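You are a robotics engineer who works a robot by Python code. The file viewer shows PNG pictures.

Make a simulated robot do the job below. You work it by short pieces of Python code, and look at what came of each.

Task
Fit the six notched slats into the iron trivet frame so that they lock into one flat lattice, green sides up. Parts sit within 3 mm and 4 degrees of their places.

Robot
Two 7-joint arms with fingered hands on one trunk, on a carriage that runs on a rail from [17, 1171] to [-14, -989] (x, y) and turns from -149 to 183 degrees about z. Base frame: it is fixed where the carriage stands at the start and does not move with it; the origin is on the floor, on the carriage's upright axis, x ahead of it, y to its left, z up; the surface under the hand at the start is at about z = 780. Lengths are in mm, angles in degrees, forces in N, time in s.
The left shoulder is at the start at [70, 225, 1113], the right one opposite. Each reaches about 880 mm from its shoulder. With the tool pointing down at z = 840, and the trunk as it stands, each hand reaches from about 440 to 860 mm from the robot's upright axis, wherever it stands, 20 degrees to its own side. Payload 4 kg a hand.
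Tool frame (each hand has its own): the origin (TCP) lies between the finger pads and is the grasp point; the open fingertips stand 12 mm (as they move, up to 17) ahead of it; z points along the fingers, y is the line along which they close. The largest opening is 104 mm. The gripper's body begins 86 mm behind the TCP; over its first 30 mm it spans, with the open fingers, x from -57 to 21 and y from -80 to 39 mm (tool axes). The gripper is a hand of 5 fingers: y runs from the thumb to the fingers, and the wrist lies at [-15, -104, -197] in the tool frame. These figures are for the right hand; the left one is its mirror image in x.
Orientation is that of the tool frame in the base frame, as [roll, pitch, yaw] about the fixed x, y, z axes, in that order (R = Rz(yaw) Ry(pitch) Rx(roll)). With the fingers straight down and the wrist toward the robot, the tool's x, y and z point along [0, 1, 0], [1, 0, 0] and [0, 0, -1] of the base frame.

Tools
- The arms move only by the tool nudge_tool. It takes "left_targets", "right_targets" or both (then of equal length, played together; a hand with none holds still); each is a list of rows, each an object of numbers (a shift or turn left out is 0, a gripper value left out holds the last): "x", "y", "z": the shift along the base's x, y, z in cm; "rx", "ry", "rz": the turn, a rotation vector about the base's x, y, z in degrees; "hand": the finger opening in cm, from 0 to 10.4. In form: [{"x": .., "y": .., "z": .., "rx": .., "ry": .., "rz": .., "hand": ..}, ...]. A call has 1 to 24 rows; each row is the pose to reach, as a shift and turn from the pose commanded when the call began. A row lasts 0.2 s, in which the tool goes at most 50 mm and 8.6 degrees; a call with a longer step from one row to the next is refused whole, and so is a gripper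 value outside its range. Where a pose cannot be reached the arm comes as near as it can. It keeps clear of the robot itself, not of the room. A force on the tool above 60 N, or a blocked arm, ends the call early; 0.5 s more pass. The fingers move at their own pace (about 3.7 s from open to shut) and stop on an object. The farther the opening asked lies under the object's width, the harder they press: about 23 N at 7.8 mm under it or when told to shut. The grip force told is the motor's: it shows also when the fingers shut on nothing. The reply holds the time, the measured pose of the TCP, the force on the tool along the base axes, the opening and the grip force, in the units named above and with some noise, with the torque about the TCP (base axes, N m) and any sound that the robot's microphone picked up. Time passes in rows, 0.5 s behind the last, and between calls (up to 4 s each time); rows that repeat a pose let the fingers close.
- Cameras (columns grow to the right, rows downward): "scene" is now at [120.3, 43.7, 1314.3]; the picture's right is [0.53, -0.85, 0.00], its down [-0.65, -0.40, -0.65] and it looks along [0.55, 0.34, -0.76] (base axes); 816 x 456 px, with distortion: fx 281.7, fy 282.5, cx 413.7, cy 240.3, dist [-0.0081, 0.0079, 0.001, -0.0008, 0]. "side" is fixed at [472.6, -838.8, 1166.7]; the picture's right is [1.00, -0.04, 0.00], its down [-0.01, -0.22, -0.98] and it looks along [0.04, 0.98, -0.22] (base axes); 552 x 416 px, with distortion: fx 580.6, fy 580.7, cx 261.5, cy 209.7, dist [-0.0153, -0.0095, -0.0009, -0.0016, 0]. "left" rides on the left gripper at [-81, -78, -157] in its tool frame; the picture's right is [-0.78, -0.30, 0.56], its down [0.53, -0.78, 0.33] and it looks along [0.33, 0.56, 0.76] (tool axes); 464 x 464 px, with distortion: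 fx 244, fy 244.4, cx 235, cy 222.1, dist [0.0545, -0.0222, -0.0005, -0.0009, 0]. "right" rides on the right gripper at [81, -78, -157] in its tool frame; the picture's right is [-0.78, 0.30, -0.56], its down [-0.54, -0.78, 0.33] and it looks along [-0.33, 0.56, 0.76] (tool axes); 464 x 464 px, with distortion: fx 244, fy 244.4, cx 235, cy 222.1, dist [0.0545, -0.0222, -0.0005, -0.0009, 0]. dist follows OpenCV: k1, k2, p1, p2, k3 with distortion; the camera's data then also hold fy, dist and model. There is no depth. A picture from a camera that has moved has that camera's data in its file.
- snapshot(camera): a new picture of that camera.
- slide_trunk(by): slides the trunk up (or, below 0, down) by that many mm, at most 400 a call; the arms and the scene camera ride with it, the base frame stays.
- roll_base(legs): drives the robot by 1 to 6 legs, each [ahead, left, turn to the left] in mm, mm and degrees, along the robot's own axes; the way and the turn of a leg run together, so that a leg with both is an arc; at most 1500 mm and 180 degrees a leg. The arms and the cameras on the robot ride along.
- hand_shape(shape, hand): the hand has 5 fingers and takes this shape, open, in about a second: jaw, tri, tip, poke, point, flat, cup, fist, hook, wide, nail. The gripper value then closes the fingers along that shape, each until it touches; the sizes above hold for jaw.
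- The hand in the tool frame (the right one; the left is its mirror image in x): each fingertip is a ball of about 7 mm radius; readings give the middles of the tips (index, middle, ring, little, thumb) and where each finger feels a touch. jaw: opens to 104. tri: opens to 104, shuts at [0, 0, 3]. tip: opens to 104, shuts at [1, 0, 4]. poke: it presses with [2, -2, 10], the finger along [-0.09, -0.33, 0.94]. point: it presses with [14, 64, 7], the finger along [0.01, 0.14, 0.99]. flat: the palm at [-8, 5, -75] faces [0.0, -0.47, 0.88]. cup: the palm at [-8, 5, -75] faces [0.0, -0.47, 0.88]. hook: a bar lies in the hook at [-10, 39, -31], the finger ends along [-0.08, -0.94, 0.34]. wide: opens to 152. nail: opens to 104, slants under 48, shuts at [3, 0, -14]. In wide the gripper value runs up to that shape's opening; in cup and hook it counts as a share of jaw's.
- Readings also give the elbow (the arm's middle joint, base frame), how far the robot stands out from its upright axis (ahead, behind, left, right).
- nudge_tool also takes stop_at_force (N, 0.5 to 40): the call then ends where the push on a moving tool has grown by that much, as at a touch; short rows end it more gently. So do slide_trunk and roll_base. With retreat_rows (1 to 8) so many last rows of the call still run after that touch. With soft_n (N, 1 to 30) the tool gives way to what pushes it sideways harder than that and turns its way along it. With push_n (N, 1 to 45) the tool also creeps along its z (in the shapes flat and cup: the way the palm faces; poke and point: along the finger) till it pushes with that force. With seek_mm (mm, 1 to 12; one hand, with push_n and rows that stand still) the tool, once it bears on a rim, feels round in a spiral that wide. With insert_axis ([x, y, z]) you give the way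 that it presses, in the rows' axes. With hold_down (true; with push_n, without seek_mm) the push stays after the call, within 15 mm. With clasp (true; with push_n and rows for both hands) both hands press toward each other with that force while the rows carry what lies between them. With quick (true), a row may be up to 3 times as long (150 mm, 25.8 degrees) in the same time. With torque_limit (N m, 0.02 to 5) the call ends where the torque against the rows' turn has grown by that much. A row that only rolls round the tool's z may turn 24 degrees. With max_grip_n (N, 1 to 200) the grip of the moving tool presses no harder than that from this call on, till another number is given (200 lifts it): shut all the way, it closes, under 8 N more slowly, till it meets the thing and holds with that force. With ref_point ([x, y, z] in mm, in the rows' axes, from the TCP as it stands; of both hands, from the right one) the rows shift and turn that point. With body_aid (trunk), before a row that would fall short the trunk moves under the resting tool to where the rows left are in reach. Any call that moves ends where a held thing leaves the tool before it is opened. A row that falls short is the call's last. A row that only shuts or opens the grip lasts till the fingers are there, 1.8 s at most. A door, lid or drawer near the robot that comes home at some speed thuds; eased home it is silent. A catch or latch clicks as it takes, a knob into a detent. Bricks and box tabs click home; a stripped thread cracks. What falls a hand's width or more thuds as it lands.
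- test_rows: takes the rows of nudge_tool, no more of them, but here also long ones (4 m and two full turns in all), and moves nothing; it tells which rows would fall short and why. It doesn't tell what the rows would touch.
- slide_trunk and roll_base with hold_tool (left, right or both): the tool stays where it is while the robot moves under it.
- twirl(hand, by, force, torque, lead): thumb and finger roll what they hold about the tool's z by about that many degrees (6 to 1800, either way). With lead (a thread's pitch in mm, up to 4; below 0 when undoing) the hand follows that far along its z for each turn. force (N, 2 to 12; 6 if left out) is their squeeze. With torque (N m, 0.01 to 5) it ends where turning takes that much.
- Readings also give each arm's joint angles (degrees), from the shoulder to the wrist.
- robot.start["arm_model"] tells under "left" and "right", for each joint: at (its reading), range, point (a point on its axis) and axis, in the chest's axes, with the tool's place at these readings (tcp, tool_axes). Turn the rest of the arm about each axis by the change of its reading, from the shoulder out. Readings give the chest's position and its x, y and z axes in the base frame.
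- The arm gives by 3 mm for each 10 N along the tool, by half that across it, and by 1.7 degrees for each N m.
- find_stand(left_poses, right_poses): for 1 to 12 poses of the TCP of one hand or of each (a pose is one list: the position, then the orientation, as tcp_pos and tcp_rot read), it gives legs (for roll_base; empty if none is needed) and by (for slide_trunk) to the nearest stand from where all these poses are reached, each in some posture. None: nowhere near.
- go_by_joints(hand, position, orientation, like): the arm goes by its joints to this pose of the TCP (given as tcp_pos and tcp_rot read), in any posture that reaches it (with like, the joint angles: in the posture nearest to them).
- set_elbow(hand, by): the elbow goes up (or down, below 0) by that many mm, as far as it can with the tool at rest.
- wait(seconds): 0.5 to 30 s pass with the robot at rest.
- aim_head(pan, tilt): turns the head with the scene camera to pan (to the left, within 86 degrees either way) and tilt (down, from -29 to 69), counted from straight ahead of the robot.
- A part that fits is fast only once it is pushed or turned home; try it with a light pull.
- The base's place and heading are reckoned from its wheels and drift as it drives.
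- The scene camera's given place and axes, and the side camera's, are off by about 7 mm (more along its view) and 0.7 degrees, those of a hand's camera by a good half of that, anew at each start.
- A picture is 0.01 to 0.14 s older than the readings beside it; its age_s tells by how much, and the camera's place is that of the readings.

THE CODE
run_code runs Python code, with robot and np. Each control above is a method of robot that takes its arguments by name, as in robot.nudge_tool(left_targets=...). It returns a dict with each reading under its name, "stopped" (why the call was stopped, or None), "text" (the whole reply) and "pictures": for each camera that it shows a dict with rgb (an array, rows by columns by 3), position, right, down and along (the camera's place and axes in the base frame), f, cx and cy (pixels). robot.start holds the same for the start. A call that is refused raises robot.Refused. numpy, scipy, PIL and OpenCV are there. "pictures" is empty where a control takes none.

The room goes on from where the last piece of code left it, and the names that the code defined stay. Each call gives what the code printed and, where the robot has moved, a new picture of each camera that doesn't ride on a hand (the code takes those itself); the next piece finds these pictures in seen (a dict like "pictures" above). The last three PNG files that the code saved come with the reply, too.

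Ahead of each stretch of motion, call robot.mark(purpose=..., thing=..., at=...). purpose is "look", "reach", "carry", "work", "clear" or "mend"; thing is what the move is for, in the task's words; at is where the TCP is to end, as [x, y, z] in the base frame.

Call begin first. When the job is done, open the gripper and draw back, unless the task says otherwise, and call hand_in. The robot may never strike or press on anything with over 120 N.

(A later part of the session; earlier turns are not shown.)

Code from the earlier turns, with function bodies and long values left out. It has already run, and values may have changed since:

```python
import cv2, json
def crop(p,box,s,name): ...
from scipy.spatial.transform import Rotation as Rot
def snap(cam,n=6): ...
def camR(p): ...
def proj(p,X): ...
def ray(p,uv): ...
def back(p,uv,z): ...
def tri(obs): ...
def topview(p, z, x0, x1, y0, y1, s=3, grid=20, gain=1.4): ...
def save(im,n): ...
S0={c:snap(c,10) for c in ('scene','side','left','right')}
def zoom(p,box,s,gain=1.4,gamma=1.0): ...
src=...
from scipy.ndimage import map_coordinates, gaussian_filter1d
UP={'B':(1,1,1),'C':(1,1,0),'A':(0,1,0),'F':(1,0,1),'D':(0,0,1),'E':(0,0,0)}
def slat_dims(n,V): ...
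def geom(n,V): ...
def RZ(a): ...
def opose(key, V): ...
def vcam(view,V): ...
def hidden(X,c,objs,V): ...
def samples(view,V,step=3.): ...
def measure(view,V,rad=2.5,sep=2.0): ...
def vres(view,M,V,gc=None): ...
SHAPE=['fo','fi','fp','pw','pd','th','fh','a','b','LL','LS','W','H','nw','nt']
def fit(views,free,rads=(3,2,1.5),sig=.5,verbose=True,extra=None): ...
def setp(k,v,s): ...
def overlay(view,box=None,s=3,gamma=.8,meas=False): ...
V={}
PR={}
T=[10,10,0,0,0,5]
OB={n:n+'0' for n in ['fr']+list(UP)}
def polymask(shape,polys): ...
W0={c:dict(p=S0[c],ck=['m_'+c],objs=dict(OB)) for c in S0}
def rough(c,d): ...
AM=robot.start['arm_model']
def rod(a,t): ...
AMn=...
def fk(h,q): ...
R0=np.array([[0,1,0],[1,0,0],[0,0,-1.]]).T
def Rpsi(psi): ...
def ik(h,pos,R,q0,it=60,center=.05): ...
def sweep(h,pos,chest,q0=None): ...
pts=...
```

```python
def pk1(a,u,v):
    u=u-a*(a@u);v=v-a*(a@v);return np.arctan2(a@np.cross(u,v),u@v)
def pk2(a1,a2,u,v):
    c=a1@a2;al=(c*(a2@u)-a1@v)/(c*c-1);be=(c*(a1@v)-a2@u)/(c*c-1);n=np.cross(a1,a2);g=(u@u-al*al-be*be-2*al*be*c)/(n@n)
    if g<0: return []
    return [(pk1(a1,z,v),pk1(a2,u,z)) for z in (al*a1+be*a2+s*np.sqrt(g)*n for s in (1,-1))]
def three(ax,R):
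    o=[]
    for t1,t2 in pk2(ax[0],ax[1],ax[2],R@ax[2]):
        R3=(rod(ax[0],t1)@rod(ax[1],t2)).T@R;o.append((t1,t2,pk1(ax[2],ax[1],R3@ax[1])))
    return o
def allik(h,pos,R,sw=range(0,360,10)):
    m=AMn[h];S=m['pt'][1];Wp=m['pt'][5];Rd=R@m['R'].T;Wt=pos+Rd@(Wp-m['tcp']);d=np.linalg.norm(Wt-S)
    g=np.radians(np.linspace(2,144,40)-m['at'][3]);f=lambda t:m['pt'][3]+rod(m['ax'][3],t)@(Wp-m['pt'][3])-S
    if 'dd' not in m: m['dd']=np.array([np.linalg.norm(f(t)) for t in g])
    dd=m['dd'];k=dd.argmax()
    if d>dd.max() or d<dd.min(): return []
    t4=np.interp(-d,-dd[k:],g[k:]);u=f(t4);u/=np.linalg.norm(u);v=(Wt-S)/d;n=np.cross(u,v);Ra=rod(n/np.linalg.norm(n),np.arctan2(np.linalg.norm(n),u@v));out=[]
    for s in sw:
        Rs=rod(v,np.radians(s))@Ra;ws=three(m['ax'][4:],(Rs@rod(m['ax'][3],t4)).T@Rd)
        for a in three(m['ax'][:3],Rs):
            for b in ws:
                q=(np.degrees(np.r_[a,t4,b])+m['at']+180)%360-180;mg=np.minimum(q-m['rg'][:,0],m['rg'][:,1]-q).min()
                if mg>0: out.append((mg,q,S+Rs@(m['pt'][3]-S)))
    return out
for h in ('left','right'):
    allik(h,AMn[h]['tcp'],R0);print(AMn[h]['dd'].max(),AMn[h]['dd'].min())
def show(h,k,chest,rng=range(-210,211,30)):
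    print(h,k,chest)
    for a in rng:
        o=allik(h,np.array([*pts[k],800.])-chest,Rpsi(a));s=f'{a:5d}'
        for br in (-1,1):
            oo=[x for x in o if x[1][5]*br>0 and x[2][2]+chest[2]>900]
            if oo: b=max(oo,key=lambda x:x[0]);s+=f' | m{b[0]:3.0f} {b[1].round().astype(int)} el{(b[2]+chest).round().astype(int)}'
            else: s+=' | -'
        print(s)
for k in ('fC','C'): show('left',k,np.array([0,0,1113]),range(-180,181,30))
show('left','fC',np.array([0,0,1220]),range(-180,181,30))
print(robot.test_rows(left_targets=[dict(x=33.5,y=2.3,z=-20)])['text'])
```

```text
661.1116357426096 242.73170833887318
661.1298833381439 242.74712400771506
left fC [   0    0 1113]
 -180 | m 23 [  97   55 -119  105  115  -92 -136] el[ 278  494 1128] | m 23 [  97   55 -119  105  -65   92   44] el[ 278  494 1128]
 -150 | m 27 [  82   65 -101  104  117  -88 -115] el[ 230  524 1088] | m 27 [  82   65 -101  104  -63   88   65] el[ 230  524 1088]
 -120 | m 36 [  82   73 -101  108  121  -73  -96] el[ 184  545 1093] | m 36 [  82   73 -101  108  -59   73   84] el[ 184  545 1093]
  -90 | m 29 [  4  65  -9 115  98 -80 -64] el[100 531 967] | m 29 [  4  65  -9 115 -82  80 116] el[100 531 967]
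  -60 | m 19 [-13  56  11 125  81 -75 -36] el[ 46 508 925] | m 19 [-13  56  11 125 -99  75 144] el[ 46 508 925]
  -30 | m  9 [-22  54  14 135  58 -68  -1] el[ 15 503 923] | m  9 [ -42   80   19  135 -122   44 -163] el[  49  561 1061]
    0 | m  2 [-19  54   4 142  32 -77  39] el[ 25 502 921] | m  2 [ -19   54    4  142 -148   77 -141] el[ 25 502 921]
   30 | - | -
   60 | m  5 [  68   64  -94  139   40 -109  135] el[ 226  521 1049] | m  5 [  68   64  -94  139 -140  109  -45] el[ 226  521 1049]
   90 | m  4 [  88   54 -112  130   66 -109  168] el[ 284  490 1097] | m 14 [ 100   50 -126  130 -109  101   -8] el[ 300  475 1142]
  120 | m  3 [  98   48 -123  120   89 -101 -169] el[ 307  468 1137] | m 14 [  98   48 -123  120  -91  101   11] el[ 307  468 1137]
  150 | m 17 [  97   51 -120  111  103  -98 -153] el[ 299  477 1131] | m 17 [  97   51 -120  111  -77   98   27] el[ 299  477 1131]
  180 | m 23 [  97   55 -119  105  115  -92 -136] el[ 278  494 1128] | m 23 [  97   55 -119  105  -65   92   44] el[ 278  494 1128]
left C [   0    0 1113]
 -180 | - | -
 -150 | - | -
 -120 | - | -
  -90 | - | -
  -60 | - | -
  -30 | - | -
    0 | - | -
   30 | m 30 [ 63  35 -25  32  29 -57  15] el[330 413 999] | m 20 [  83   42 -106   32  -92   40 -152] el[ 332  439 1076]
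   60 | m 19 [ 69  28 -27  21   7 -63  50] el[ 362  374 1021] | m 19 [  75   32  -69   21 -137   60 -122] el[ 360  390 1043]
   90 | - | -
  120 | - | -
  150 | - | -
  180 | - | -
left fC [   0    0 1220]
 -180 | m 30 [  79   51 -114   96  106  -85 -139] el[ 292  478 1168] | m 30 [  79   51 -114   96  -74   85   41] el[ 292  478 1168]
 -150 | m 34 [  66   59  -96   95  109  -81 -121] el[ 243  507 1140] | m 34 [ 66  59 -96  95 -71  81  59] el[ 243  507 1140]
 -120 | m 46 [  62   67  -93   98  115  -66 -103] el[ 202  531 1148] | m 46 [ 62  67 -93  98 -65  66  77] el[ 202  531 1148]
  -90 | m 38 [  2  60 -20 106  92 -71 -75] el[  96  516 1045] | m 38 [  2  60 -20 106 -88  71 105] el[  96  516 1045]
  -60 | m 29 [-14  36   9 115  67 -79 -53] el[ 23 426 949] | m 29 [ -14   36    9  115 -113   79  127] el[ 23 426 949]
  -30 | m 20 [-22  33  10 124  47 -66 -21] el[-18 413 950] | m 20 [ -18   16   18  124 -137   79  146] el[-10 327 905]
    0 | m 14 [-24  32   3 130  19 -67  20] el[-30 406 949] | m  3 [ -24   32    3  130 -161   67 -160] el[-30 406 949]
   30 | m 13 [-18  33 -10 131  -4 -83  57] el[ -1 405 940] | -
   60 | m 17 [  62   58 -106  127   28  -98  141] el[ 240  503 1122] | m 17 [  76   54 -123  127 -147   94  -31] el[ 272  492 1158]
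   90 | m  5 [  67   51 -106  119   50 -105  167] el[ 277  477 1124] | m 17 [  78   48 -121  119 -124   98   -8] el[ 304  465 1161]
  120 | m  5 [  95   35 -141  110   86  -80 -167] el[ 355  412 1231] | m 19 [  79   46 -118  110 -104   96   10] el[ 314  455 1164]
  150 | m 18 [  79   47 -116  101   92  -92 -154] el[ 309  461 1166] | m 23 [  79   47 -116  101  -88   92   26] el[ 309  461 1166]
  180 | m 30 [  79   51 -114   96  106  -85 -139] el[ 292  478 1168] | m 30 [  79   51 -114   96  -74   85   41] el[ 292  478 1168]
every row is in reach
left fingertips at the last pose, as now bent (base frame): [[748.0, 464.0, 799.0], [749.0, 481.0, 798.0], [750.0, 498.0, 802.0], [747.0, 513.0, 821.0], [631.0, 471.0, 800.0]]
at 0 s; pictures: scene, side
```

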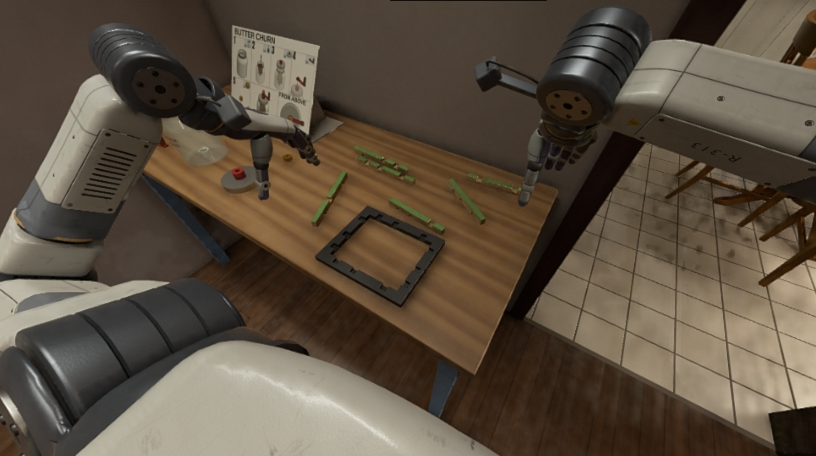

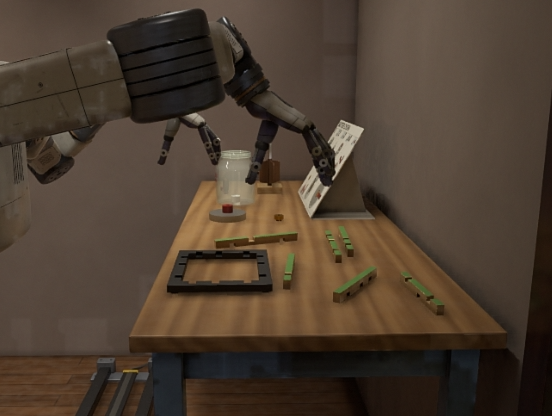

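```python
ORDER='BFCDAE'
GR={'B':(14,-1),'F':(19,1),'C':(11,1),'D':(24,-1),'A':(14,-1),'E':(24.5,-1)}  # TCP place along the slat, slat x = s * tool x
SLOT={'B':1,'C':0,'A':2,'F':2,'D':0,'E':1}
def dest(n,fk_='fr0'):
    f=V[fk_];R=RZ(f[5]);z=V['fh'][0]-V['pd'][0]
    if n in 'ABC': c=R@[V['a'][SLOT[n]],0,0];yaw=f[5]-90
    else: c=R@[0,V['b'][SLOT[n]],0];yaw=f[5]
    return np.array([f[0]+c[0],f[1]+c[1],z,0,0,yaw])
def grip_of(n,v):
    u,s=GR[n];d=RZ(v[5])@[u,0,0];psi=v[5]-90*s
    return np.array([v[0]+d[0],v[1]+d[1],V['zt'][0]+v[2]+16.5]),psi
for by,cz in ((0,1113),(45,1113),(70,1113),(45,1150)):
    s=f'{by} {cz}:'
    for n in ORDER:
        for v in (V[n+'0'],dest(n)):
            p,psi=grip_of(n,v);o=[x for x in allik('left',p-[0,by,cz],Rpsi(psi)) if x[1][5]<0 and x[2][2]+cz>900]
            s+=f' {n}{psi:.0f}:'+(f'{max(x[0] for x in o):.0f}' if o else '-')
    print(s)
def pose6(p,psi): return [*map(float,p),180,0,float((90+psi+180)%360-180)]
PS=[pose6(*grip_of(n,v)) for n in ORDER for v in (V[n+'0'],dest(n))]
print(np.round(PS,1))
print(robot.find_stand(left_poses=PS)['text'])
sc=vcam(W0['scene'],V);sd=vcam(W0['side'],V)
print('table corners',back(sd,[(130,336),(508,333),(202,181)],781))
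print('sign',back(sd,[(311,218),(374,218)],781),'lid',back(sd,[(228,219)],781),'nut',back(sd,[(279,220)],781),'jar',back(sd,[(236,205)],781))
```

```text
0 1113: B-2:56 B0:8 F5:34 F-90:38 C-4:- C-180:23 D-8:37 D90:19 A109:22 A0:19 E-35:64 E90:16
45 1113: B-2:63 B0:6 F5:31 F-90:36 C-4:31 C-180:25 D-8:35 D90:16 A109:20 A0:17 E-35:60 E90:10
70 1113: B-2:67 B0:5 F5:28 F-90:35 C-4:39 C-180:27 D-8:35 D90:13 A109:20 A0:17 E-35:57 E90:7
45 1150: B-2:60 B0:9 F5:24 F-90:38 C-4:24 C-180:25 D-8:38 D90:16 A109:26 A0:20 E-35:59 E90:10
[[ 690.6  479.7  797.9  180.     0.    88.2]
 [ 422.1  304.9  806.8  180.     0.    90.2]
 [ 804.4  191.6  797.9  180.     0.    95. ]
 [ 450.4  253.1  806.8  180.     0.     0.2]
 [ 730.3  549.5  797.9  180.     0.    86.3]
 [ 378.   307.7  806.8  180.     0.   -89.8]
 [ 568.6  287.4  797.9  180.     0.    82. ]
 [ 454.9  383.9  806.8  180.     0.  -179.8]
 [ 523.4  555.5  797.9  180.     0.  -160.8]
 [ 484.   305.1  806.8  180.     0.    90.2]
 [ 681.8  204.   797.9  180.     0.    55.3]
 [ 455.6  334.3  806.8  180.     0.  -179.8]]
legs: [[3.3, 230.4, 0.0], [0.0, 0.0, -15.0]]
by: 0.0
table corners [[ 297.35   17.08  781.  ]
 [ 900.2     8.34  781.  ]
 [ 316.18 1492.08  781.  ]]
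sign [[679.91 824.98 781.  ]
 [866.89 820.42 781.  ]] lid [[435.09 817.8  781.  ]] nut [[583.6  801.69 781.  ]] jar [[ 457.11 1016.49  781.  ]]
at 0 s; pictures: scene, side
```

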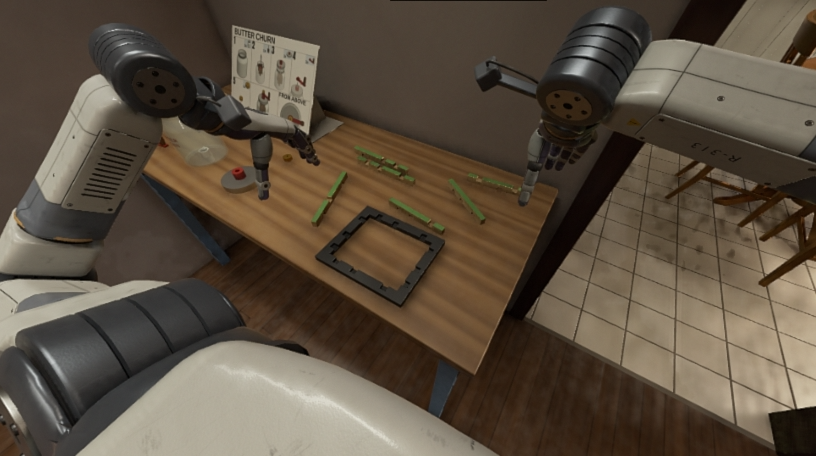

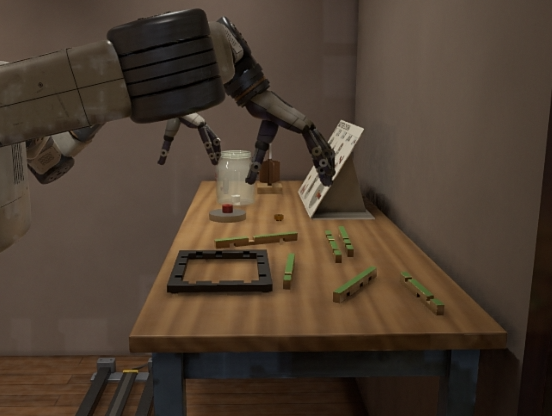

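```python
cur=np.array(robot.start['left_tcp_pos'])
def trow(p,psi,p0=None,psi0=0):
    d=(np.array(p)-(cur if p0 is None else p0))/10;return dict(x=d[0],y=d[1],z=d[2],rz=psi-psi0)
for i,n in enumerate(ORDER):
    for j in (0,1): print(n,j,robot.find_stand(left_poses=[PS[2*i+j]])['text'].replace('\n',' '))
    (p,a),(q,b)=grip_of(n,V[n+'0']),grip_of(n,dest(n));up=np.array([0,0,60])
    rows=[trow(p+up,a),trow(p,a),trow(p+up,a),trow((p+q)/2+up,(a+b)/2),trow(q+up,b),trow(q,b)]
    print(robot.test_rows(left_targets=rows)['text'].split('left fingertips')[0])
```

```text
B 0 legs: [[1.0, 70.7, 0.0], [0.0, 0.0, -15.0]] by: 0.0
B 1 legs: [] by: 0.0
every row is in reach

F 0 legs: [[0.0, 0.0, -30.0]] by: -100.0
F 1 legs: [] by: 0.0
every row is in reach

C 0 legs: [[3.3, 230.4, 0.0], [0.0, 0.0, -15.0]] by: 0.0
C 1 legs: [] by: 0.0
left hand would fall short: row 2 (row 2: the arm is stretched; short by 20.0 mm and 0.0 degrees; another posture of the arm reaches the last pose; with body_aid the robot looks for a place from which the rows are in reach)

D 0 legs: [] by: 0.0
D 1 legs: [] by: 0.0
every row is in reach

A 0 legs: [] by: -100.0
A 1 legs: [] by: 0.0
every row is in reach

E 0 legs: [[0.0, 0.0, -15.0]] by: 0.0
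E 1 legs: [] by: 0.0
every row is in reach
at 0 s; pictures: scene, side
```

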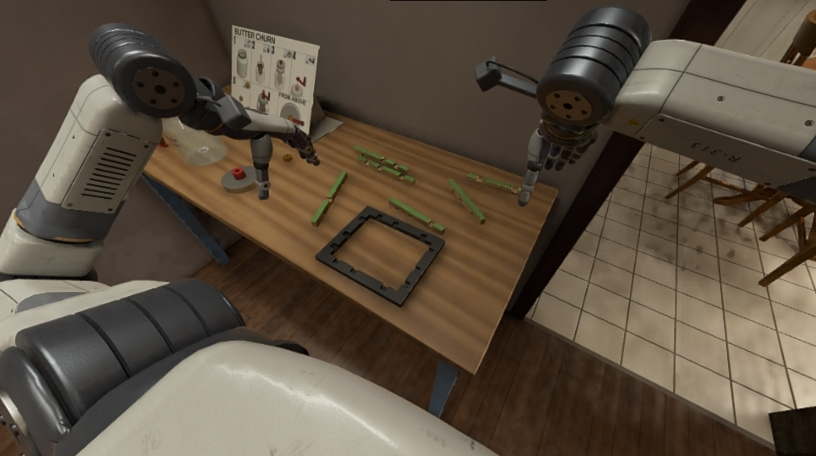

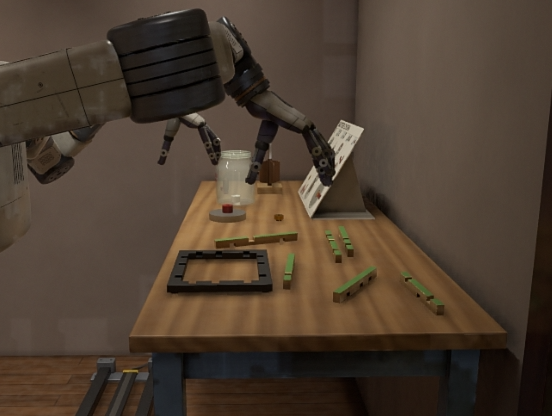

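```python
CMD=dict(p=np.array([355.4,447.2,1002.5]),R=Rpsi(0));LOG=[]
def rep(r,full=False):
    LOG.append({k:v for k,v in r.items() if k!='pictures'})
    if full: print(r['text']);return
    print('t',r['time_s'],'stop',r['stopped'],'pos',r['left_tcp_pos'],'rot',r['left_tcp_rot'],'F',r['left_contact_force'],'T',r['left_torque'],'w',r['left_grip_width'],'gf',r['left_grip_force'])
    known=('time_s','left_tcp','left_contact_force:','left_torque:','left_grip','left_shape','right_','trunk','robot x','stands out','chest axes','head pan')
    print('   ',' | '.join(l for l in r['text'].split('\n') if not l.startswith(known)))
def prof(t,a=.3):
    t=np.clip(t,0,1);v=1/(1-a)
    return v*t*t/(2*a) if t<a else (1-v*(1-t)**2/(2*a) if t>1-a else v*(t-a/2))
def mkrows(segs,N,hand=None):
    rows=[]
    for k in range(1,N+1):
        d=np.zeros(3);R=Rot.identity()
        for s in segs:
            f=prof((k-s[2])/(s[3]-s[2]),s[4] if len(s)>4 else .3);d=d+np.array(s[0])*f;R=Rot.from_rotvec(np.array(s[1],float)*f,degrees=True)*R
        rv=R.as_rotvec(degrees=True);row=dict(x=d[0]/10,y=d[1]/10,z=d[2]/10,rx=rv[0],ry=rv[1],rz=rv[2])
        h=hand(k) if callable(hand) else hand
        if h is not None: row['hand']=h/10
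        rows.append({a:round(float(b),4) for a,b in row.items()})
    return rows
def run(rows,full=False,**kw):
    r=robot.nudge_tool(left_targets=rows,**kw);l=rows[-1]
    CMD['p']=CMD['p']+10*np.array([l.get(a,0) for a in 'xyz']);CMD['R']=Rot.from_rotvec([l.get(a,0) for a in ('rx','ry','rz')],degrees=True).as_matrix()@CMD['R']
    if r['stopped']: CMD['p'][2]=r['left_tcp_pos'][2]
    rep(r,full);print('    cmd',CMD['p'],Rot.from_matrix(CMD['R']).as_euler('xyz',degrees=True));return r
Z3=(0,0,0)
p,psi=grip_of('B',V['B0'])
robot.mark(purpose='reach',thing='long slat with three top notches',at=[float(x) for x in p])
r=robot.hand_shape(shape='tri',hand='left');rep(r)
d=p+[0,0,35]-CMD['p']
rows=mkrows([([d[0],d[1],0],(0,0,psi),0,13),([0,0,d[2]],Z3,2,16)],16,hand=24)
r=run(rows,True)
print(r['pictures'].keys())
L1=snap('left',6);print({a:b for a,b in L1.items() if a not in('rgb','rgbf')})
save(zoom(L1,(0,0,464,464),3,gamma=.8),'a.png')
```

```text
t 0.9 stop None pos [355.7, 447.2, 1002.5] rot [180.0, -0.1, 90.0] F [1.1, 0.1, -0.7] T [0.0, 0.0, 0.0] w 102.1 gf 0.1
    left_fingertips: [[-8.6, 58.0, 3.4], [9.1, 59.2, 3.3], [25.1, -7.4, -49.3], [36.4, -9.3, -54.9], [0.5, -59.6, 2.3]] | left_joint angles: [-29.6, 64.9, 65.5, 131.0, 80.7, -94.0, 17.6] | left_elbow: [15.4, 543.2, 998.1] | chest position: [0.6, -0.4, 1112.8]
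time_s: 4.7
left_tcp_pos: [688.2, 479.3, 833.4]
left_tcp_rot: [179.9, -0.2, 88.4]
left_contact_force: [-0.2, -0.9, -0.3]
left_torque: [-0.02, 0.01, 0.0]
left_grip_width: 23.4
left_grip_force: 0.1
left_shape: tri
left_fingertips: [[-9.1, 19.2, 4.2], [8.3, 19.5, 4.3], [25.5, -8.0, -54.8], [35.9, -8.2, -61.8], [0.3, -19.5, 2.9]]
left_joint angles: [-66.5, 139.6, 15.4, 61.3, 162.9, -19.9, -27.6]
left_elbow: [316.9, 441.8, 1198.9]
right_tcp_pos: [544.6, 64.4, 1023.0]
right_tcp_rot: [180.0, 0.1, 89.9]
right_contact_force: [0.6, -0.3, -0.6]
right_torque: [0.04, -0.03, 0.01]
right_grip_width: 103.5
right_grip_force: 0.0
right_shape: jaw
right_fingertips: [[6.2, 58.1, 2.9], [-11.1, 59.6, 4.4], [-27.9, 59.1, 0.2], [-43.2, 56.8, -18.2], [0.6, -59.3, 1.7]]
right_joint angles: [102.3, 10.3, -85.5, 95.4, -114.1, 91.9, -96.4]
right_elbow: [402.5, -267.8, 1183.1]
left joints allow a turn about the tool's z of: [0.0, -10.0]
trunk travel left (down, up): [-608.0, 332.0]
robot x, y, heading: [1.7, 0.9, 0.2]
stands out: [747.0, 228.0, 1393.0, 1210.0]
chest position: [0.6, -0.4, 1112.8]
chest axes: [[1.0, 0.0, 0.0], [0.0, 1.0, 0.0], [0.0, 0.0, 1.0]]
head pan, tilt: [31.8, 49.5]
    cmd [690.56 479.72 832.87] [180.     0.    88.18]
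dict_keys([])
{'position': array([609.3, 400. , 989.5]), 'right': array([-0.32, -0.77, -0.56]), 'down': array([-0.76,  0.56, -0.33]), 'along': array([ 0.57,  0.32, -0.76]), 'f': 244.0, 'cx': 235.0, 'cy': 222.1, 'fy': 244.4, 'dist': array([ 0.05, -0.02, -0.  , -0.  ,  0.  ]), 'model': 'radial', 'age_s': 0.025, 'sd': array([0., 0., 0.])}
at 5 s; pictures: scene, side, a.png
```

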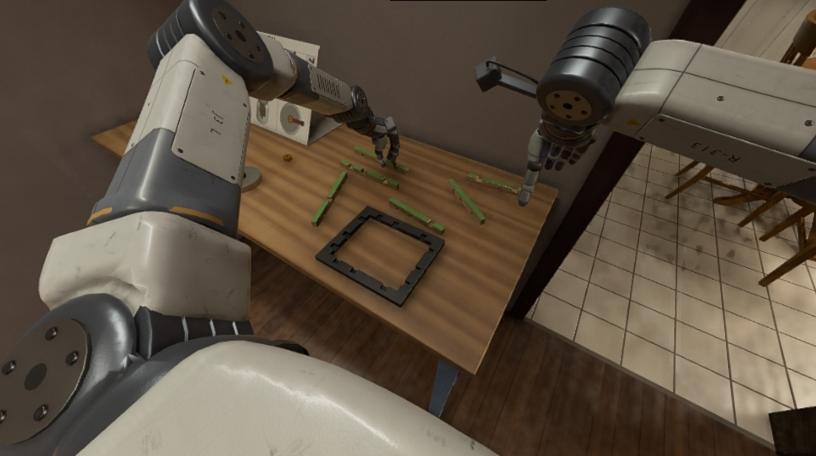

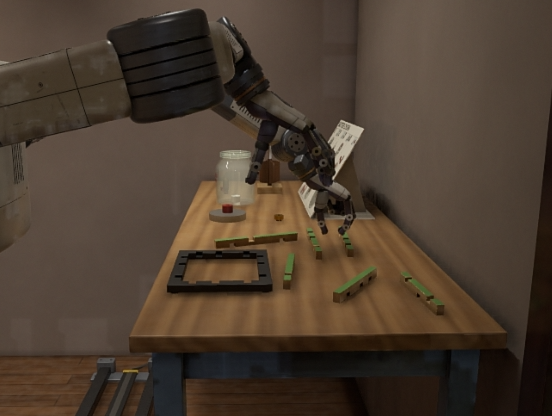

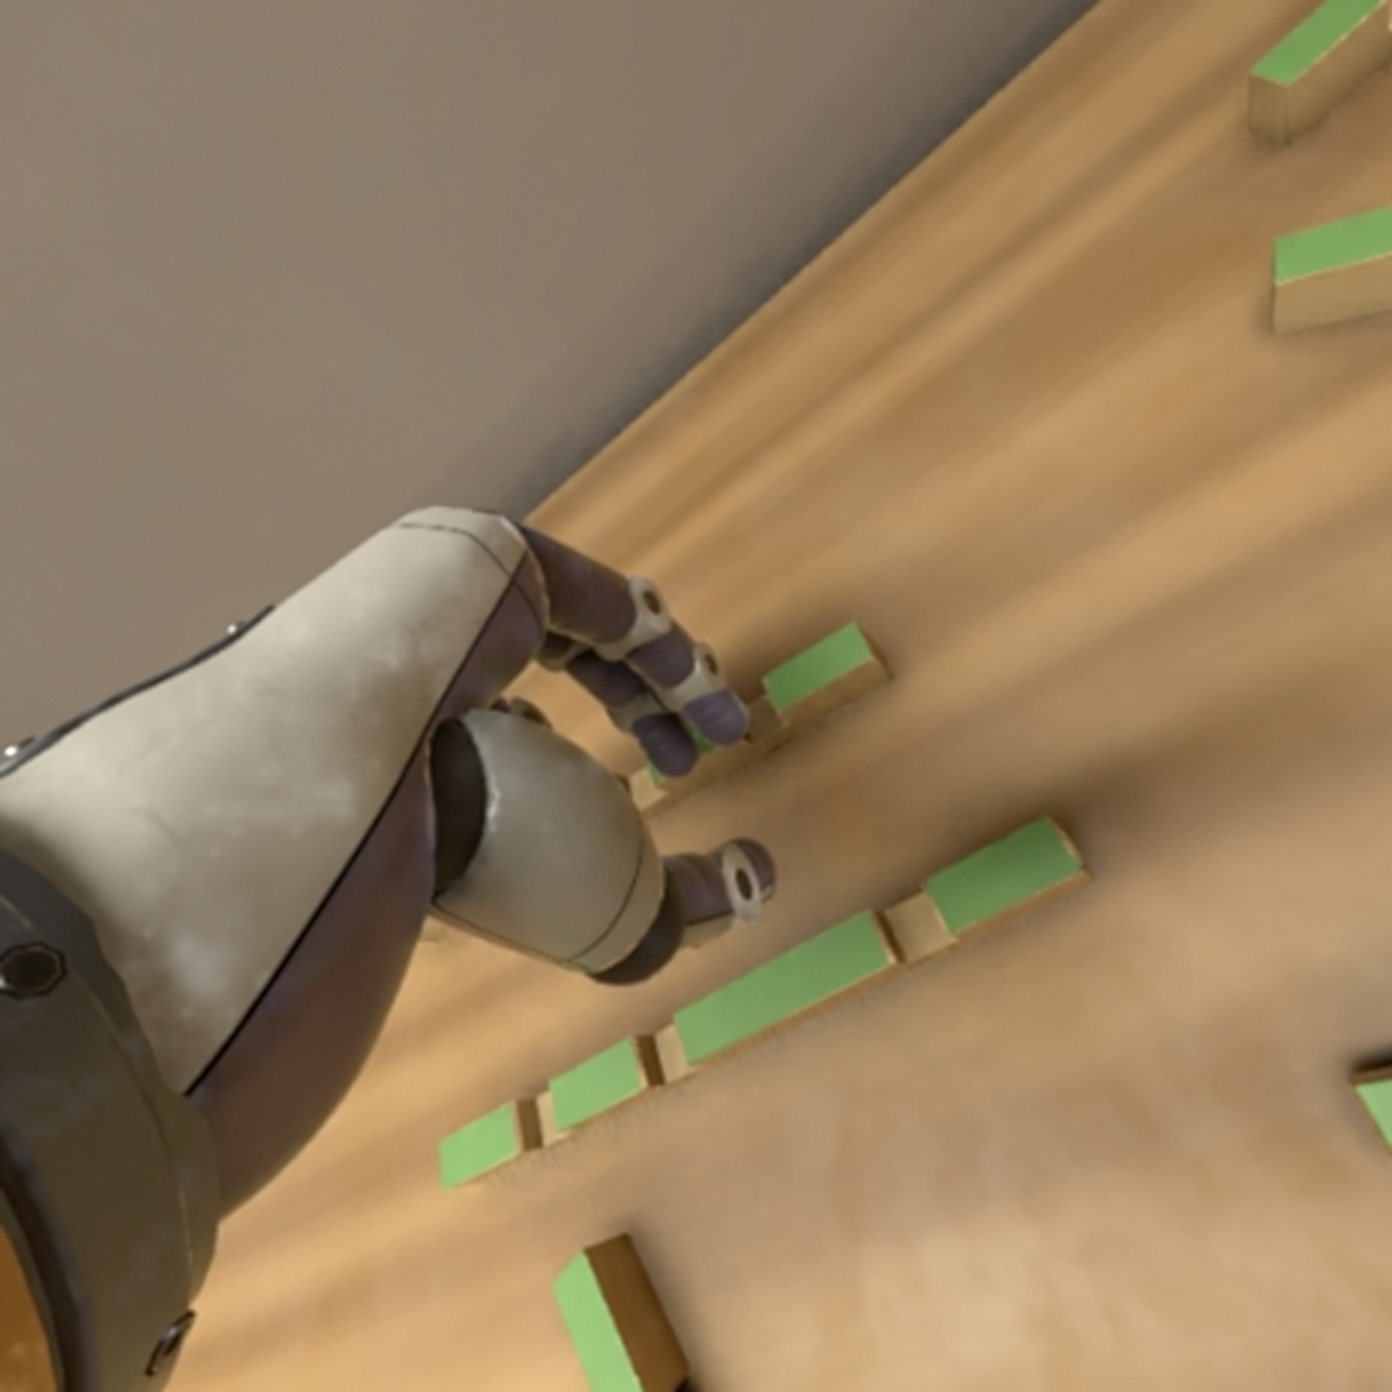

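```python
S1={c:snap(c,6) for c in ('scene','side')}
save(np.vstack([zoom(S0['scene'],(220,120,540,320),4),zoom(S1['scene'],(220,120,540,320),4)]),'a.png')
save(np.vstack([zoom(S0['side'],(150,190,470,320),4),zoom(S1['side'],(150,190,470,320),4)]),'b.png')
v1=dict(p=L1,ck=['m_left'],objs=dict(OB))
save(topview(vcam(v1,V),801.2,540,820,240,680,s=3),'c.png')
q=LOG[-1]['left_joint angles'];print(fk('left',q)[0]+[0.6,-.4,1112.8])
```

```text
[689.39 479.07 833.29]
at 5 s; pictures: a.png, b.png, c.png
```

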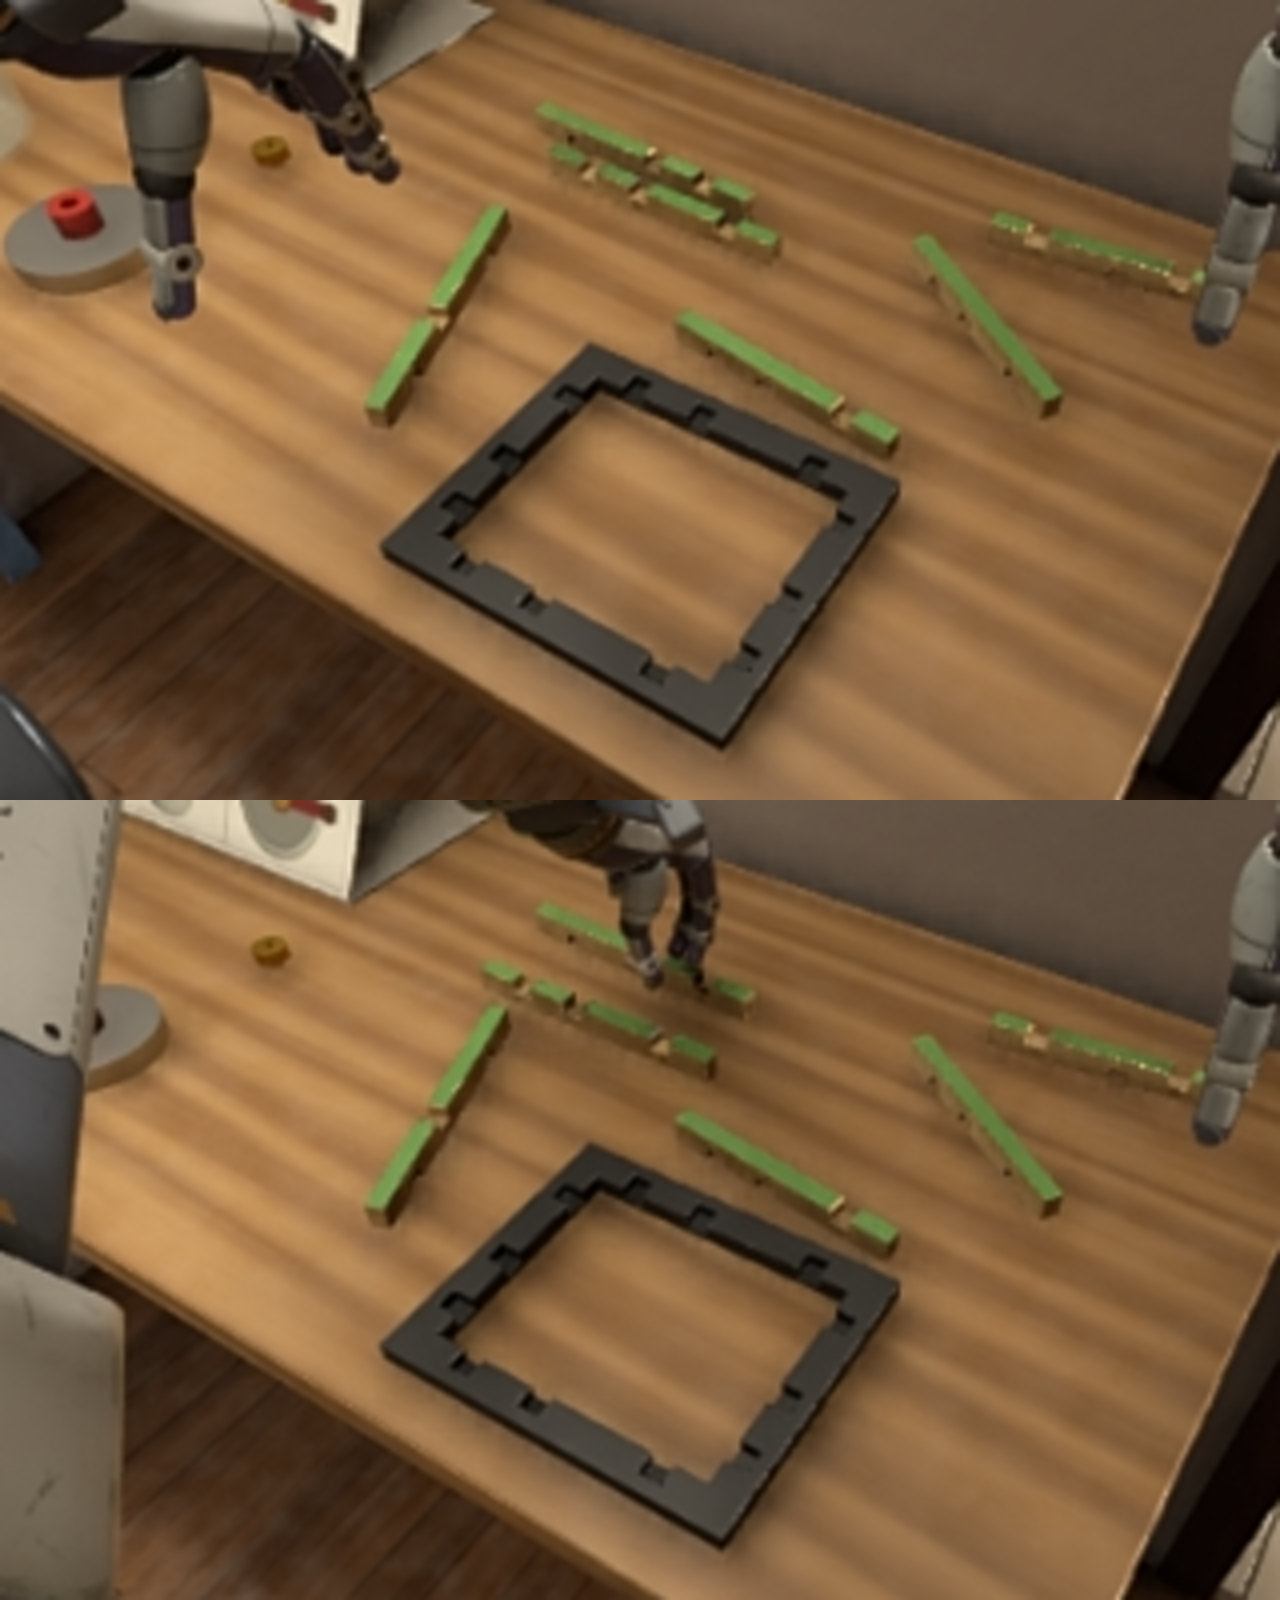

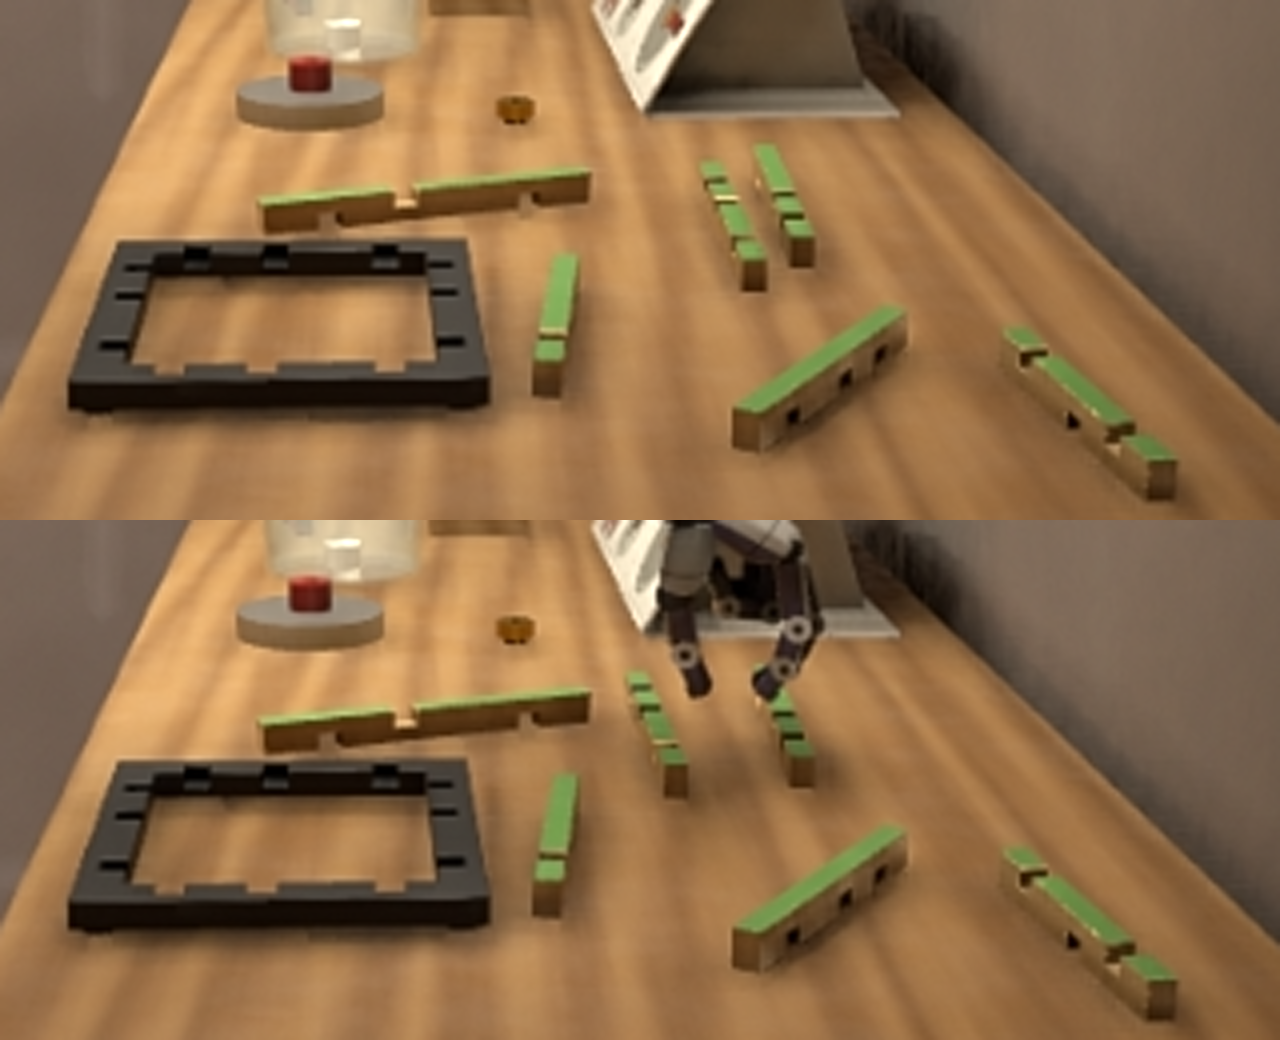

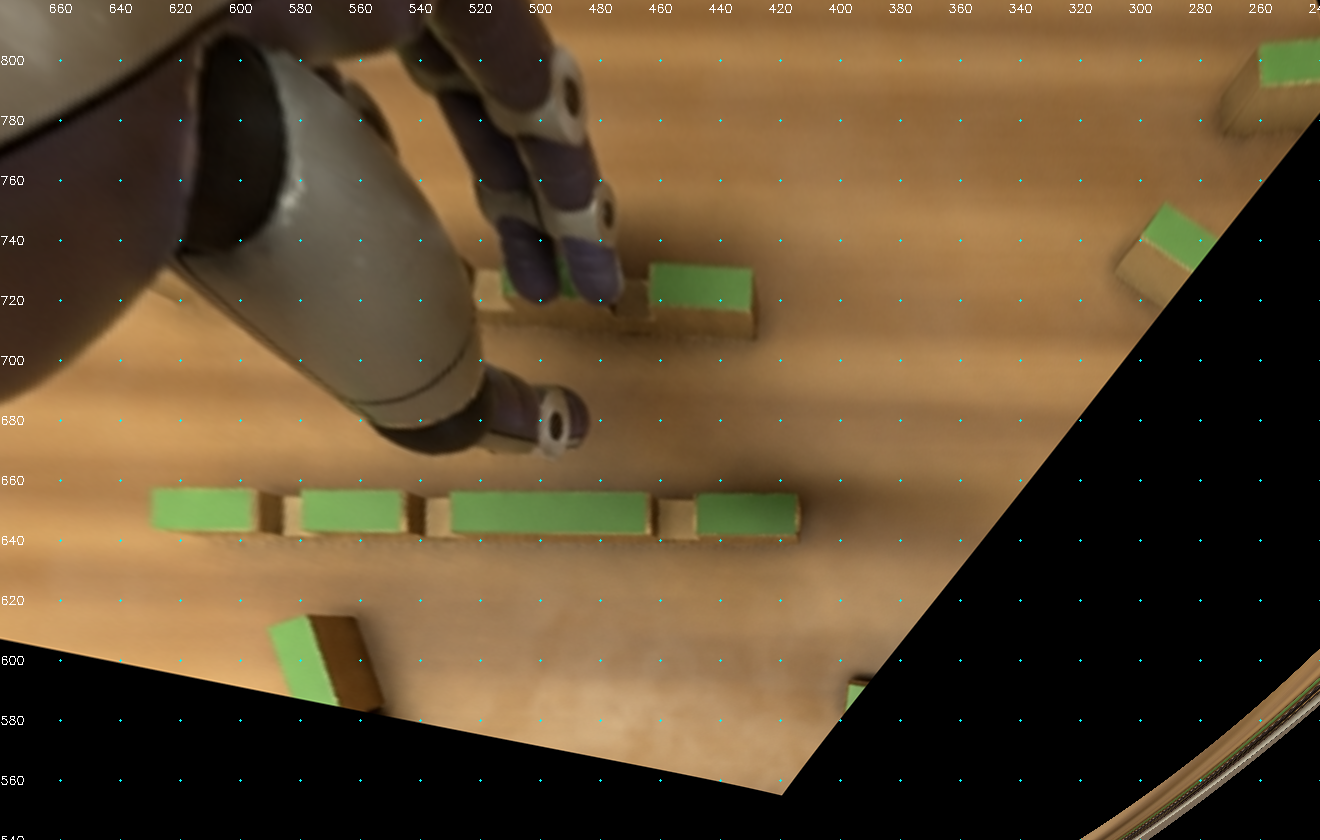

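```python
HM_OPEN=polymask((464,464),[[(0,245),(130,166),(175,166),(222,190),(253,232),(250,251),(229,263),(218,262),(224,280),(255,275),(262,292),(255,310),(230,320),(205,332),(145,308),(125,365),(78,410),(60,464),(0,464)]])
VIEWS=list(W0.values());NV=[0]
def newview(p,cam,objs,mask=None,add=True,s=(.4,.1)):
    ck=['m_'+cam]
    if cam!='side':
        NV[0]+=1;k=f'v{NV[0]}';setp(k,np.zeros(6),[s[0]]*3+[s[1]]*3);ck.append(k)
    v=dict(p=p,ck=ck,objs=dict(objs),mask=mask)
    if add: VIEWS.append(v)
    return v
setp('v0',np.zeros(6),[.4]*3+[.1]*3);W0['left']['ck'].append('v0')
setp('B1',[649.5,521.5,0,0,0,-90.4],T);OB['B']='B1'
v1=newview(L1,'left',OB,HM_OPEN)
vs=newview(S1['scene'],'scene',OB,polymask((456,816),[[(515,100),(560,100),(540,210),(514,210)],[(365,110),(405,110),(402,170),(375,169)]]))
vd=newview(S1['side'],'side',OB,polymask((416,552),[[(312,180),(360,180),(350,236),(316,236)]]))
fit([v1],['B1'],rads=(3,2))
def allfree(views):
    ks=[]
    for v in views:
        for k in list(v['objs'].values())+v['ck']:
            if k not in ks: ks.append(k)
    return ks
fit(VIEWS,SHAPE+['zt']+allfree(VIEWS),rads=(4,3,2,1.5,1.2))
def toolpose(r): return np.array(r['left_tcp_pos']),Rot.from_euler('xyz',r['left_tcp_rot'],degrees=True).as_matrix()
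def drawtips(im,view,r,box,s):
    p,R=toolpose(r);c=vcam(view,V)
    for t in np.array(r['left_fingertips'])[[0,1,4]]:
        X=p+R@t;u=(proj(c,X)-box[:2]+.5)*s-.5;rad=7*244/((X-c['position'])@c['along'])*s
        cv2.circle(im,(int(u[0]),int(u[1])),int(rad),(255,255,0),1,cv2.LINE_AA)
    return im
box=(130,170,400,420)
save(drawtips(overlay(v1,box,5),v1,LOG[-1],box,5),'a.png')
box=(280,170,380,270)
im=overlay(vd,box,10);p,R=toolpose(LOG[-1])
for t in np.array(LOG[-1]['left_fingertips'])[[0,1,4]]:
    u=(proj(vcam(vd,V),p+R@t)-box[:2]+.5)*10-.5;cv2.circle(im,(int(u[0]),int(u[1])),30,(255,255,0),1)
save(im,'b.png')
```

```text
n/medres [(299, 0.17)]
   B1 [649.43 522.39   0.     0.     0.   -90.47] +- [0.04 0.09 0.   0.   0.   0.04]
  n/medres [(458, 0.09), (361, 0.13), (743, 0.08), (225, 0.06), (347, 0.06), (455, 0.08), (347, 0.12)]
   fo [ 99.87 117.88] +- [0.19 0.24]
   fi [76.15 94.31] +- [0.15 0.21]
   fp [ 90.5  108.57] +- [0.3  0.37]
   pw [14.49] +- [0.35]
   pd [8.81] +- [0.38]
   th [13.96] +- [0.13]
   fh [17.77] +- [0.26]
   a [-53.17  -9.03  52.84] +- [0.52 0.27 0.24]
   b [ 65.75  15.8  -66.11] +- [0.25 0.19 0.26]
   LL [215.5] +- [0.57]
   LS [179.65] +- [0.44]
   W [13.75] +- [0.06]
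   H [19.72] +- [0.18]
   nw [14.49] +- [0.46]
   nt [17.03] +- [0.19]
   zt [781.01] +- [1.54]
   fr0 [431.51 318.43   0.     0.     0.     0.03] +- [1.55 1.58 0.   0.   0.   0.11]
   B0 [692.2  492.76   0.     0.     0.   -91.95] +- [1.76 1.9  0.   0.   0.   0.32]
   C0 [731.01 537.83   0.     0.     0.    86.23] +- [1.8  1.75 0.   0.   0.   0.21]
   A0 [511.59 550.67   0.     0.     0.    19.  ] +- [1.72 1.68 0.   0.   0.   0.15]
   F0 [806.61 170.49   0.     0.     0.    94.95] +- [1.7  1.71 0.   0.   0.   0.21]
   D0 [572.51 309.96   0.     0.     0.   -98.13] +- [1.56 1.59 0.   0.   0.   0.15]
   E0 [ 696.09  222.37    0.      0.      0.   -124.84] +- [1.59 1.63 0.   0.   0.   0.14]
   m_scene [ 1.99  2.88 -8.04  0.33 -0.49 -0.3 ] +- [1.87 1.74 1.84 0.09 0.1  0.1 ]
   m_side [-2.2  -3.72 -4.31 -0.22 -0.16  0.12] +- [2.79 1.69 2.61 0.04 0.13 0.05]
   m_left [-2.08  1.91  1.2  -0.26 -0.27  0.1 ] +- [1.58 1.6  1.52 0.11 0.11 0.11]
   v0 [ 0.03 -0.17 -0.02 -0.04 -0.05 -0.02] +- [0.37 0.37 0.38 0.08 0.08 0.08]
   m_right [ 1.05  0.19  2.58  0.15 -0.44  0.17] +- [1.75 1.69 1.55 0.15 0.19 0.15]
   B1 [649.89 523.43   0.     0.     0.   -90.6 ] +- [1.71 1.71 0.   0.   0.   0.13]
   v1 [-0.09  0.22  0.05  0.01  0.02  0.03] +- [0.37 0.37 0.38 0.08 0.09 0.08]
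   v2 [-0.    0.01 -0.03  0.   -0.    0.  ] +- [0.37 0.36 0.33 0.03 0.03 0.06]
at 5 s; pictures: a.png, b.png
```

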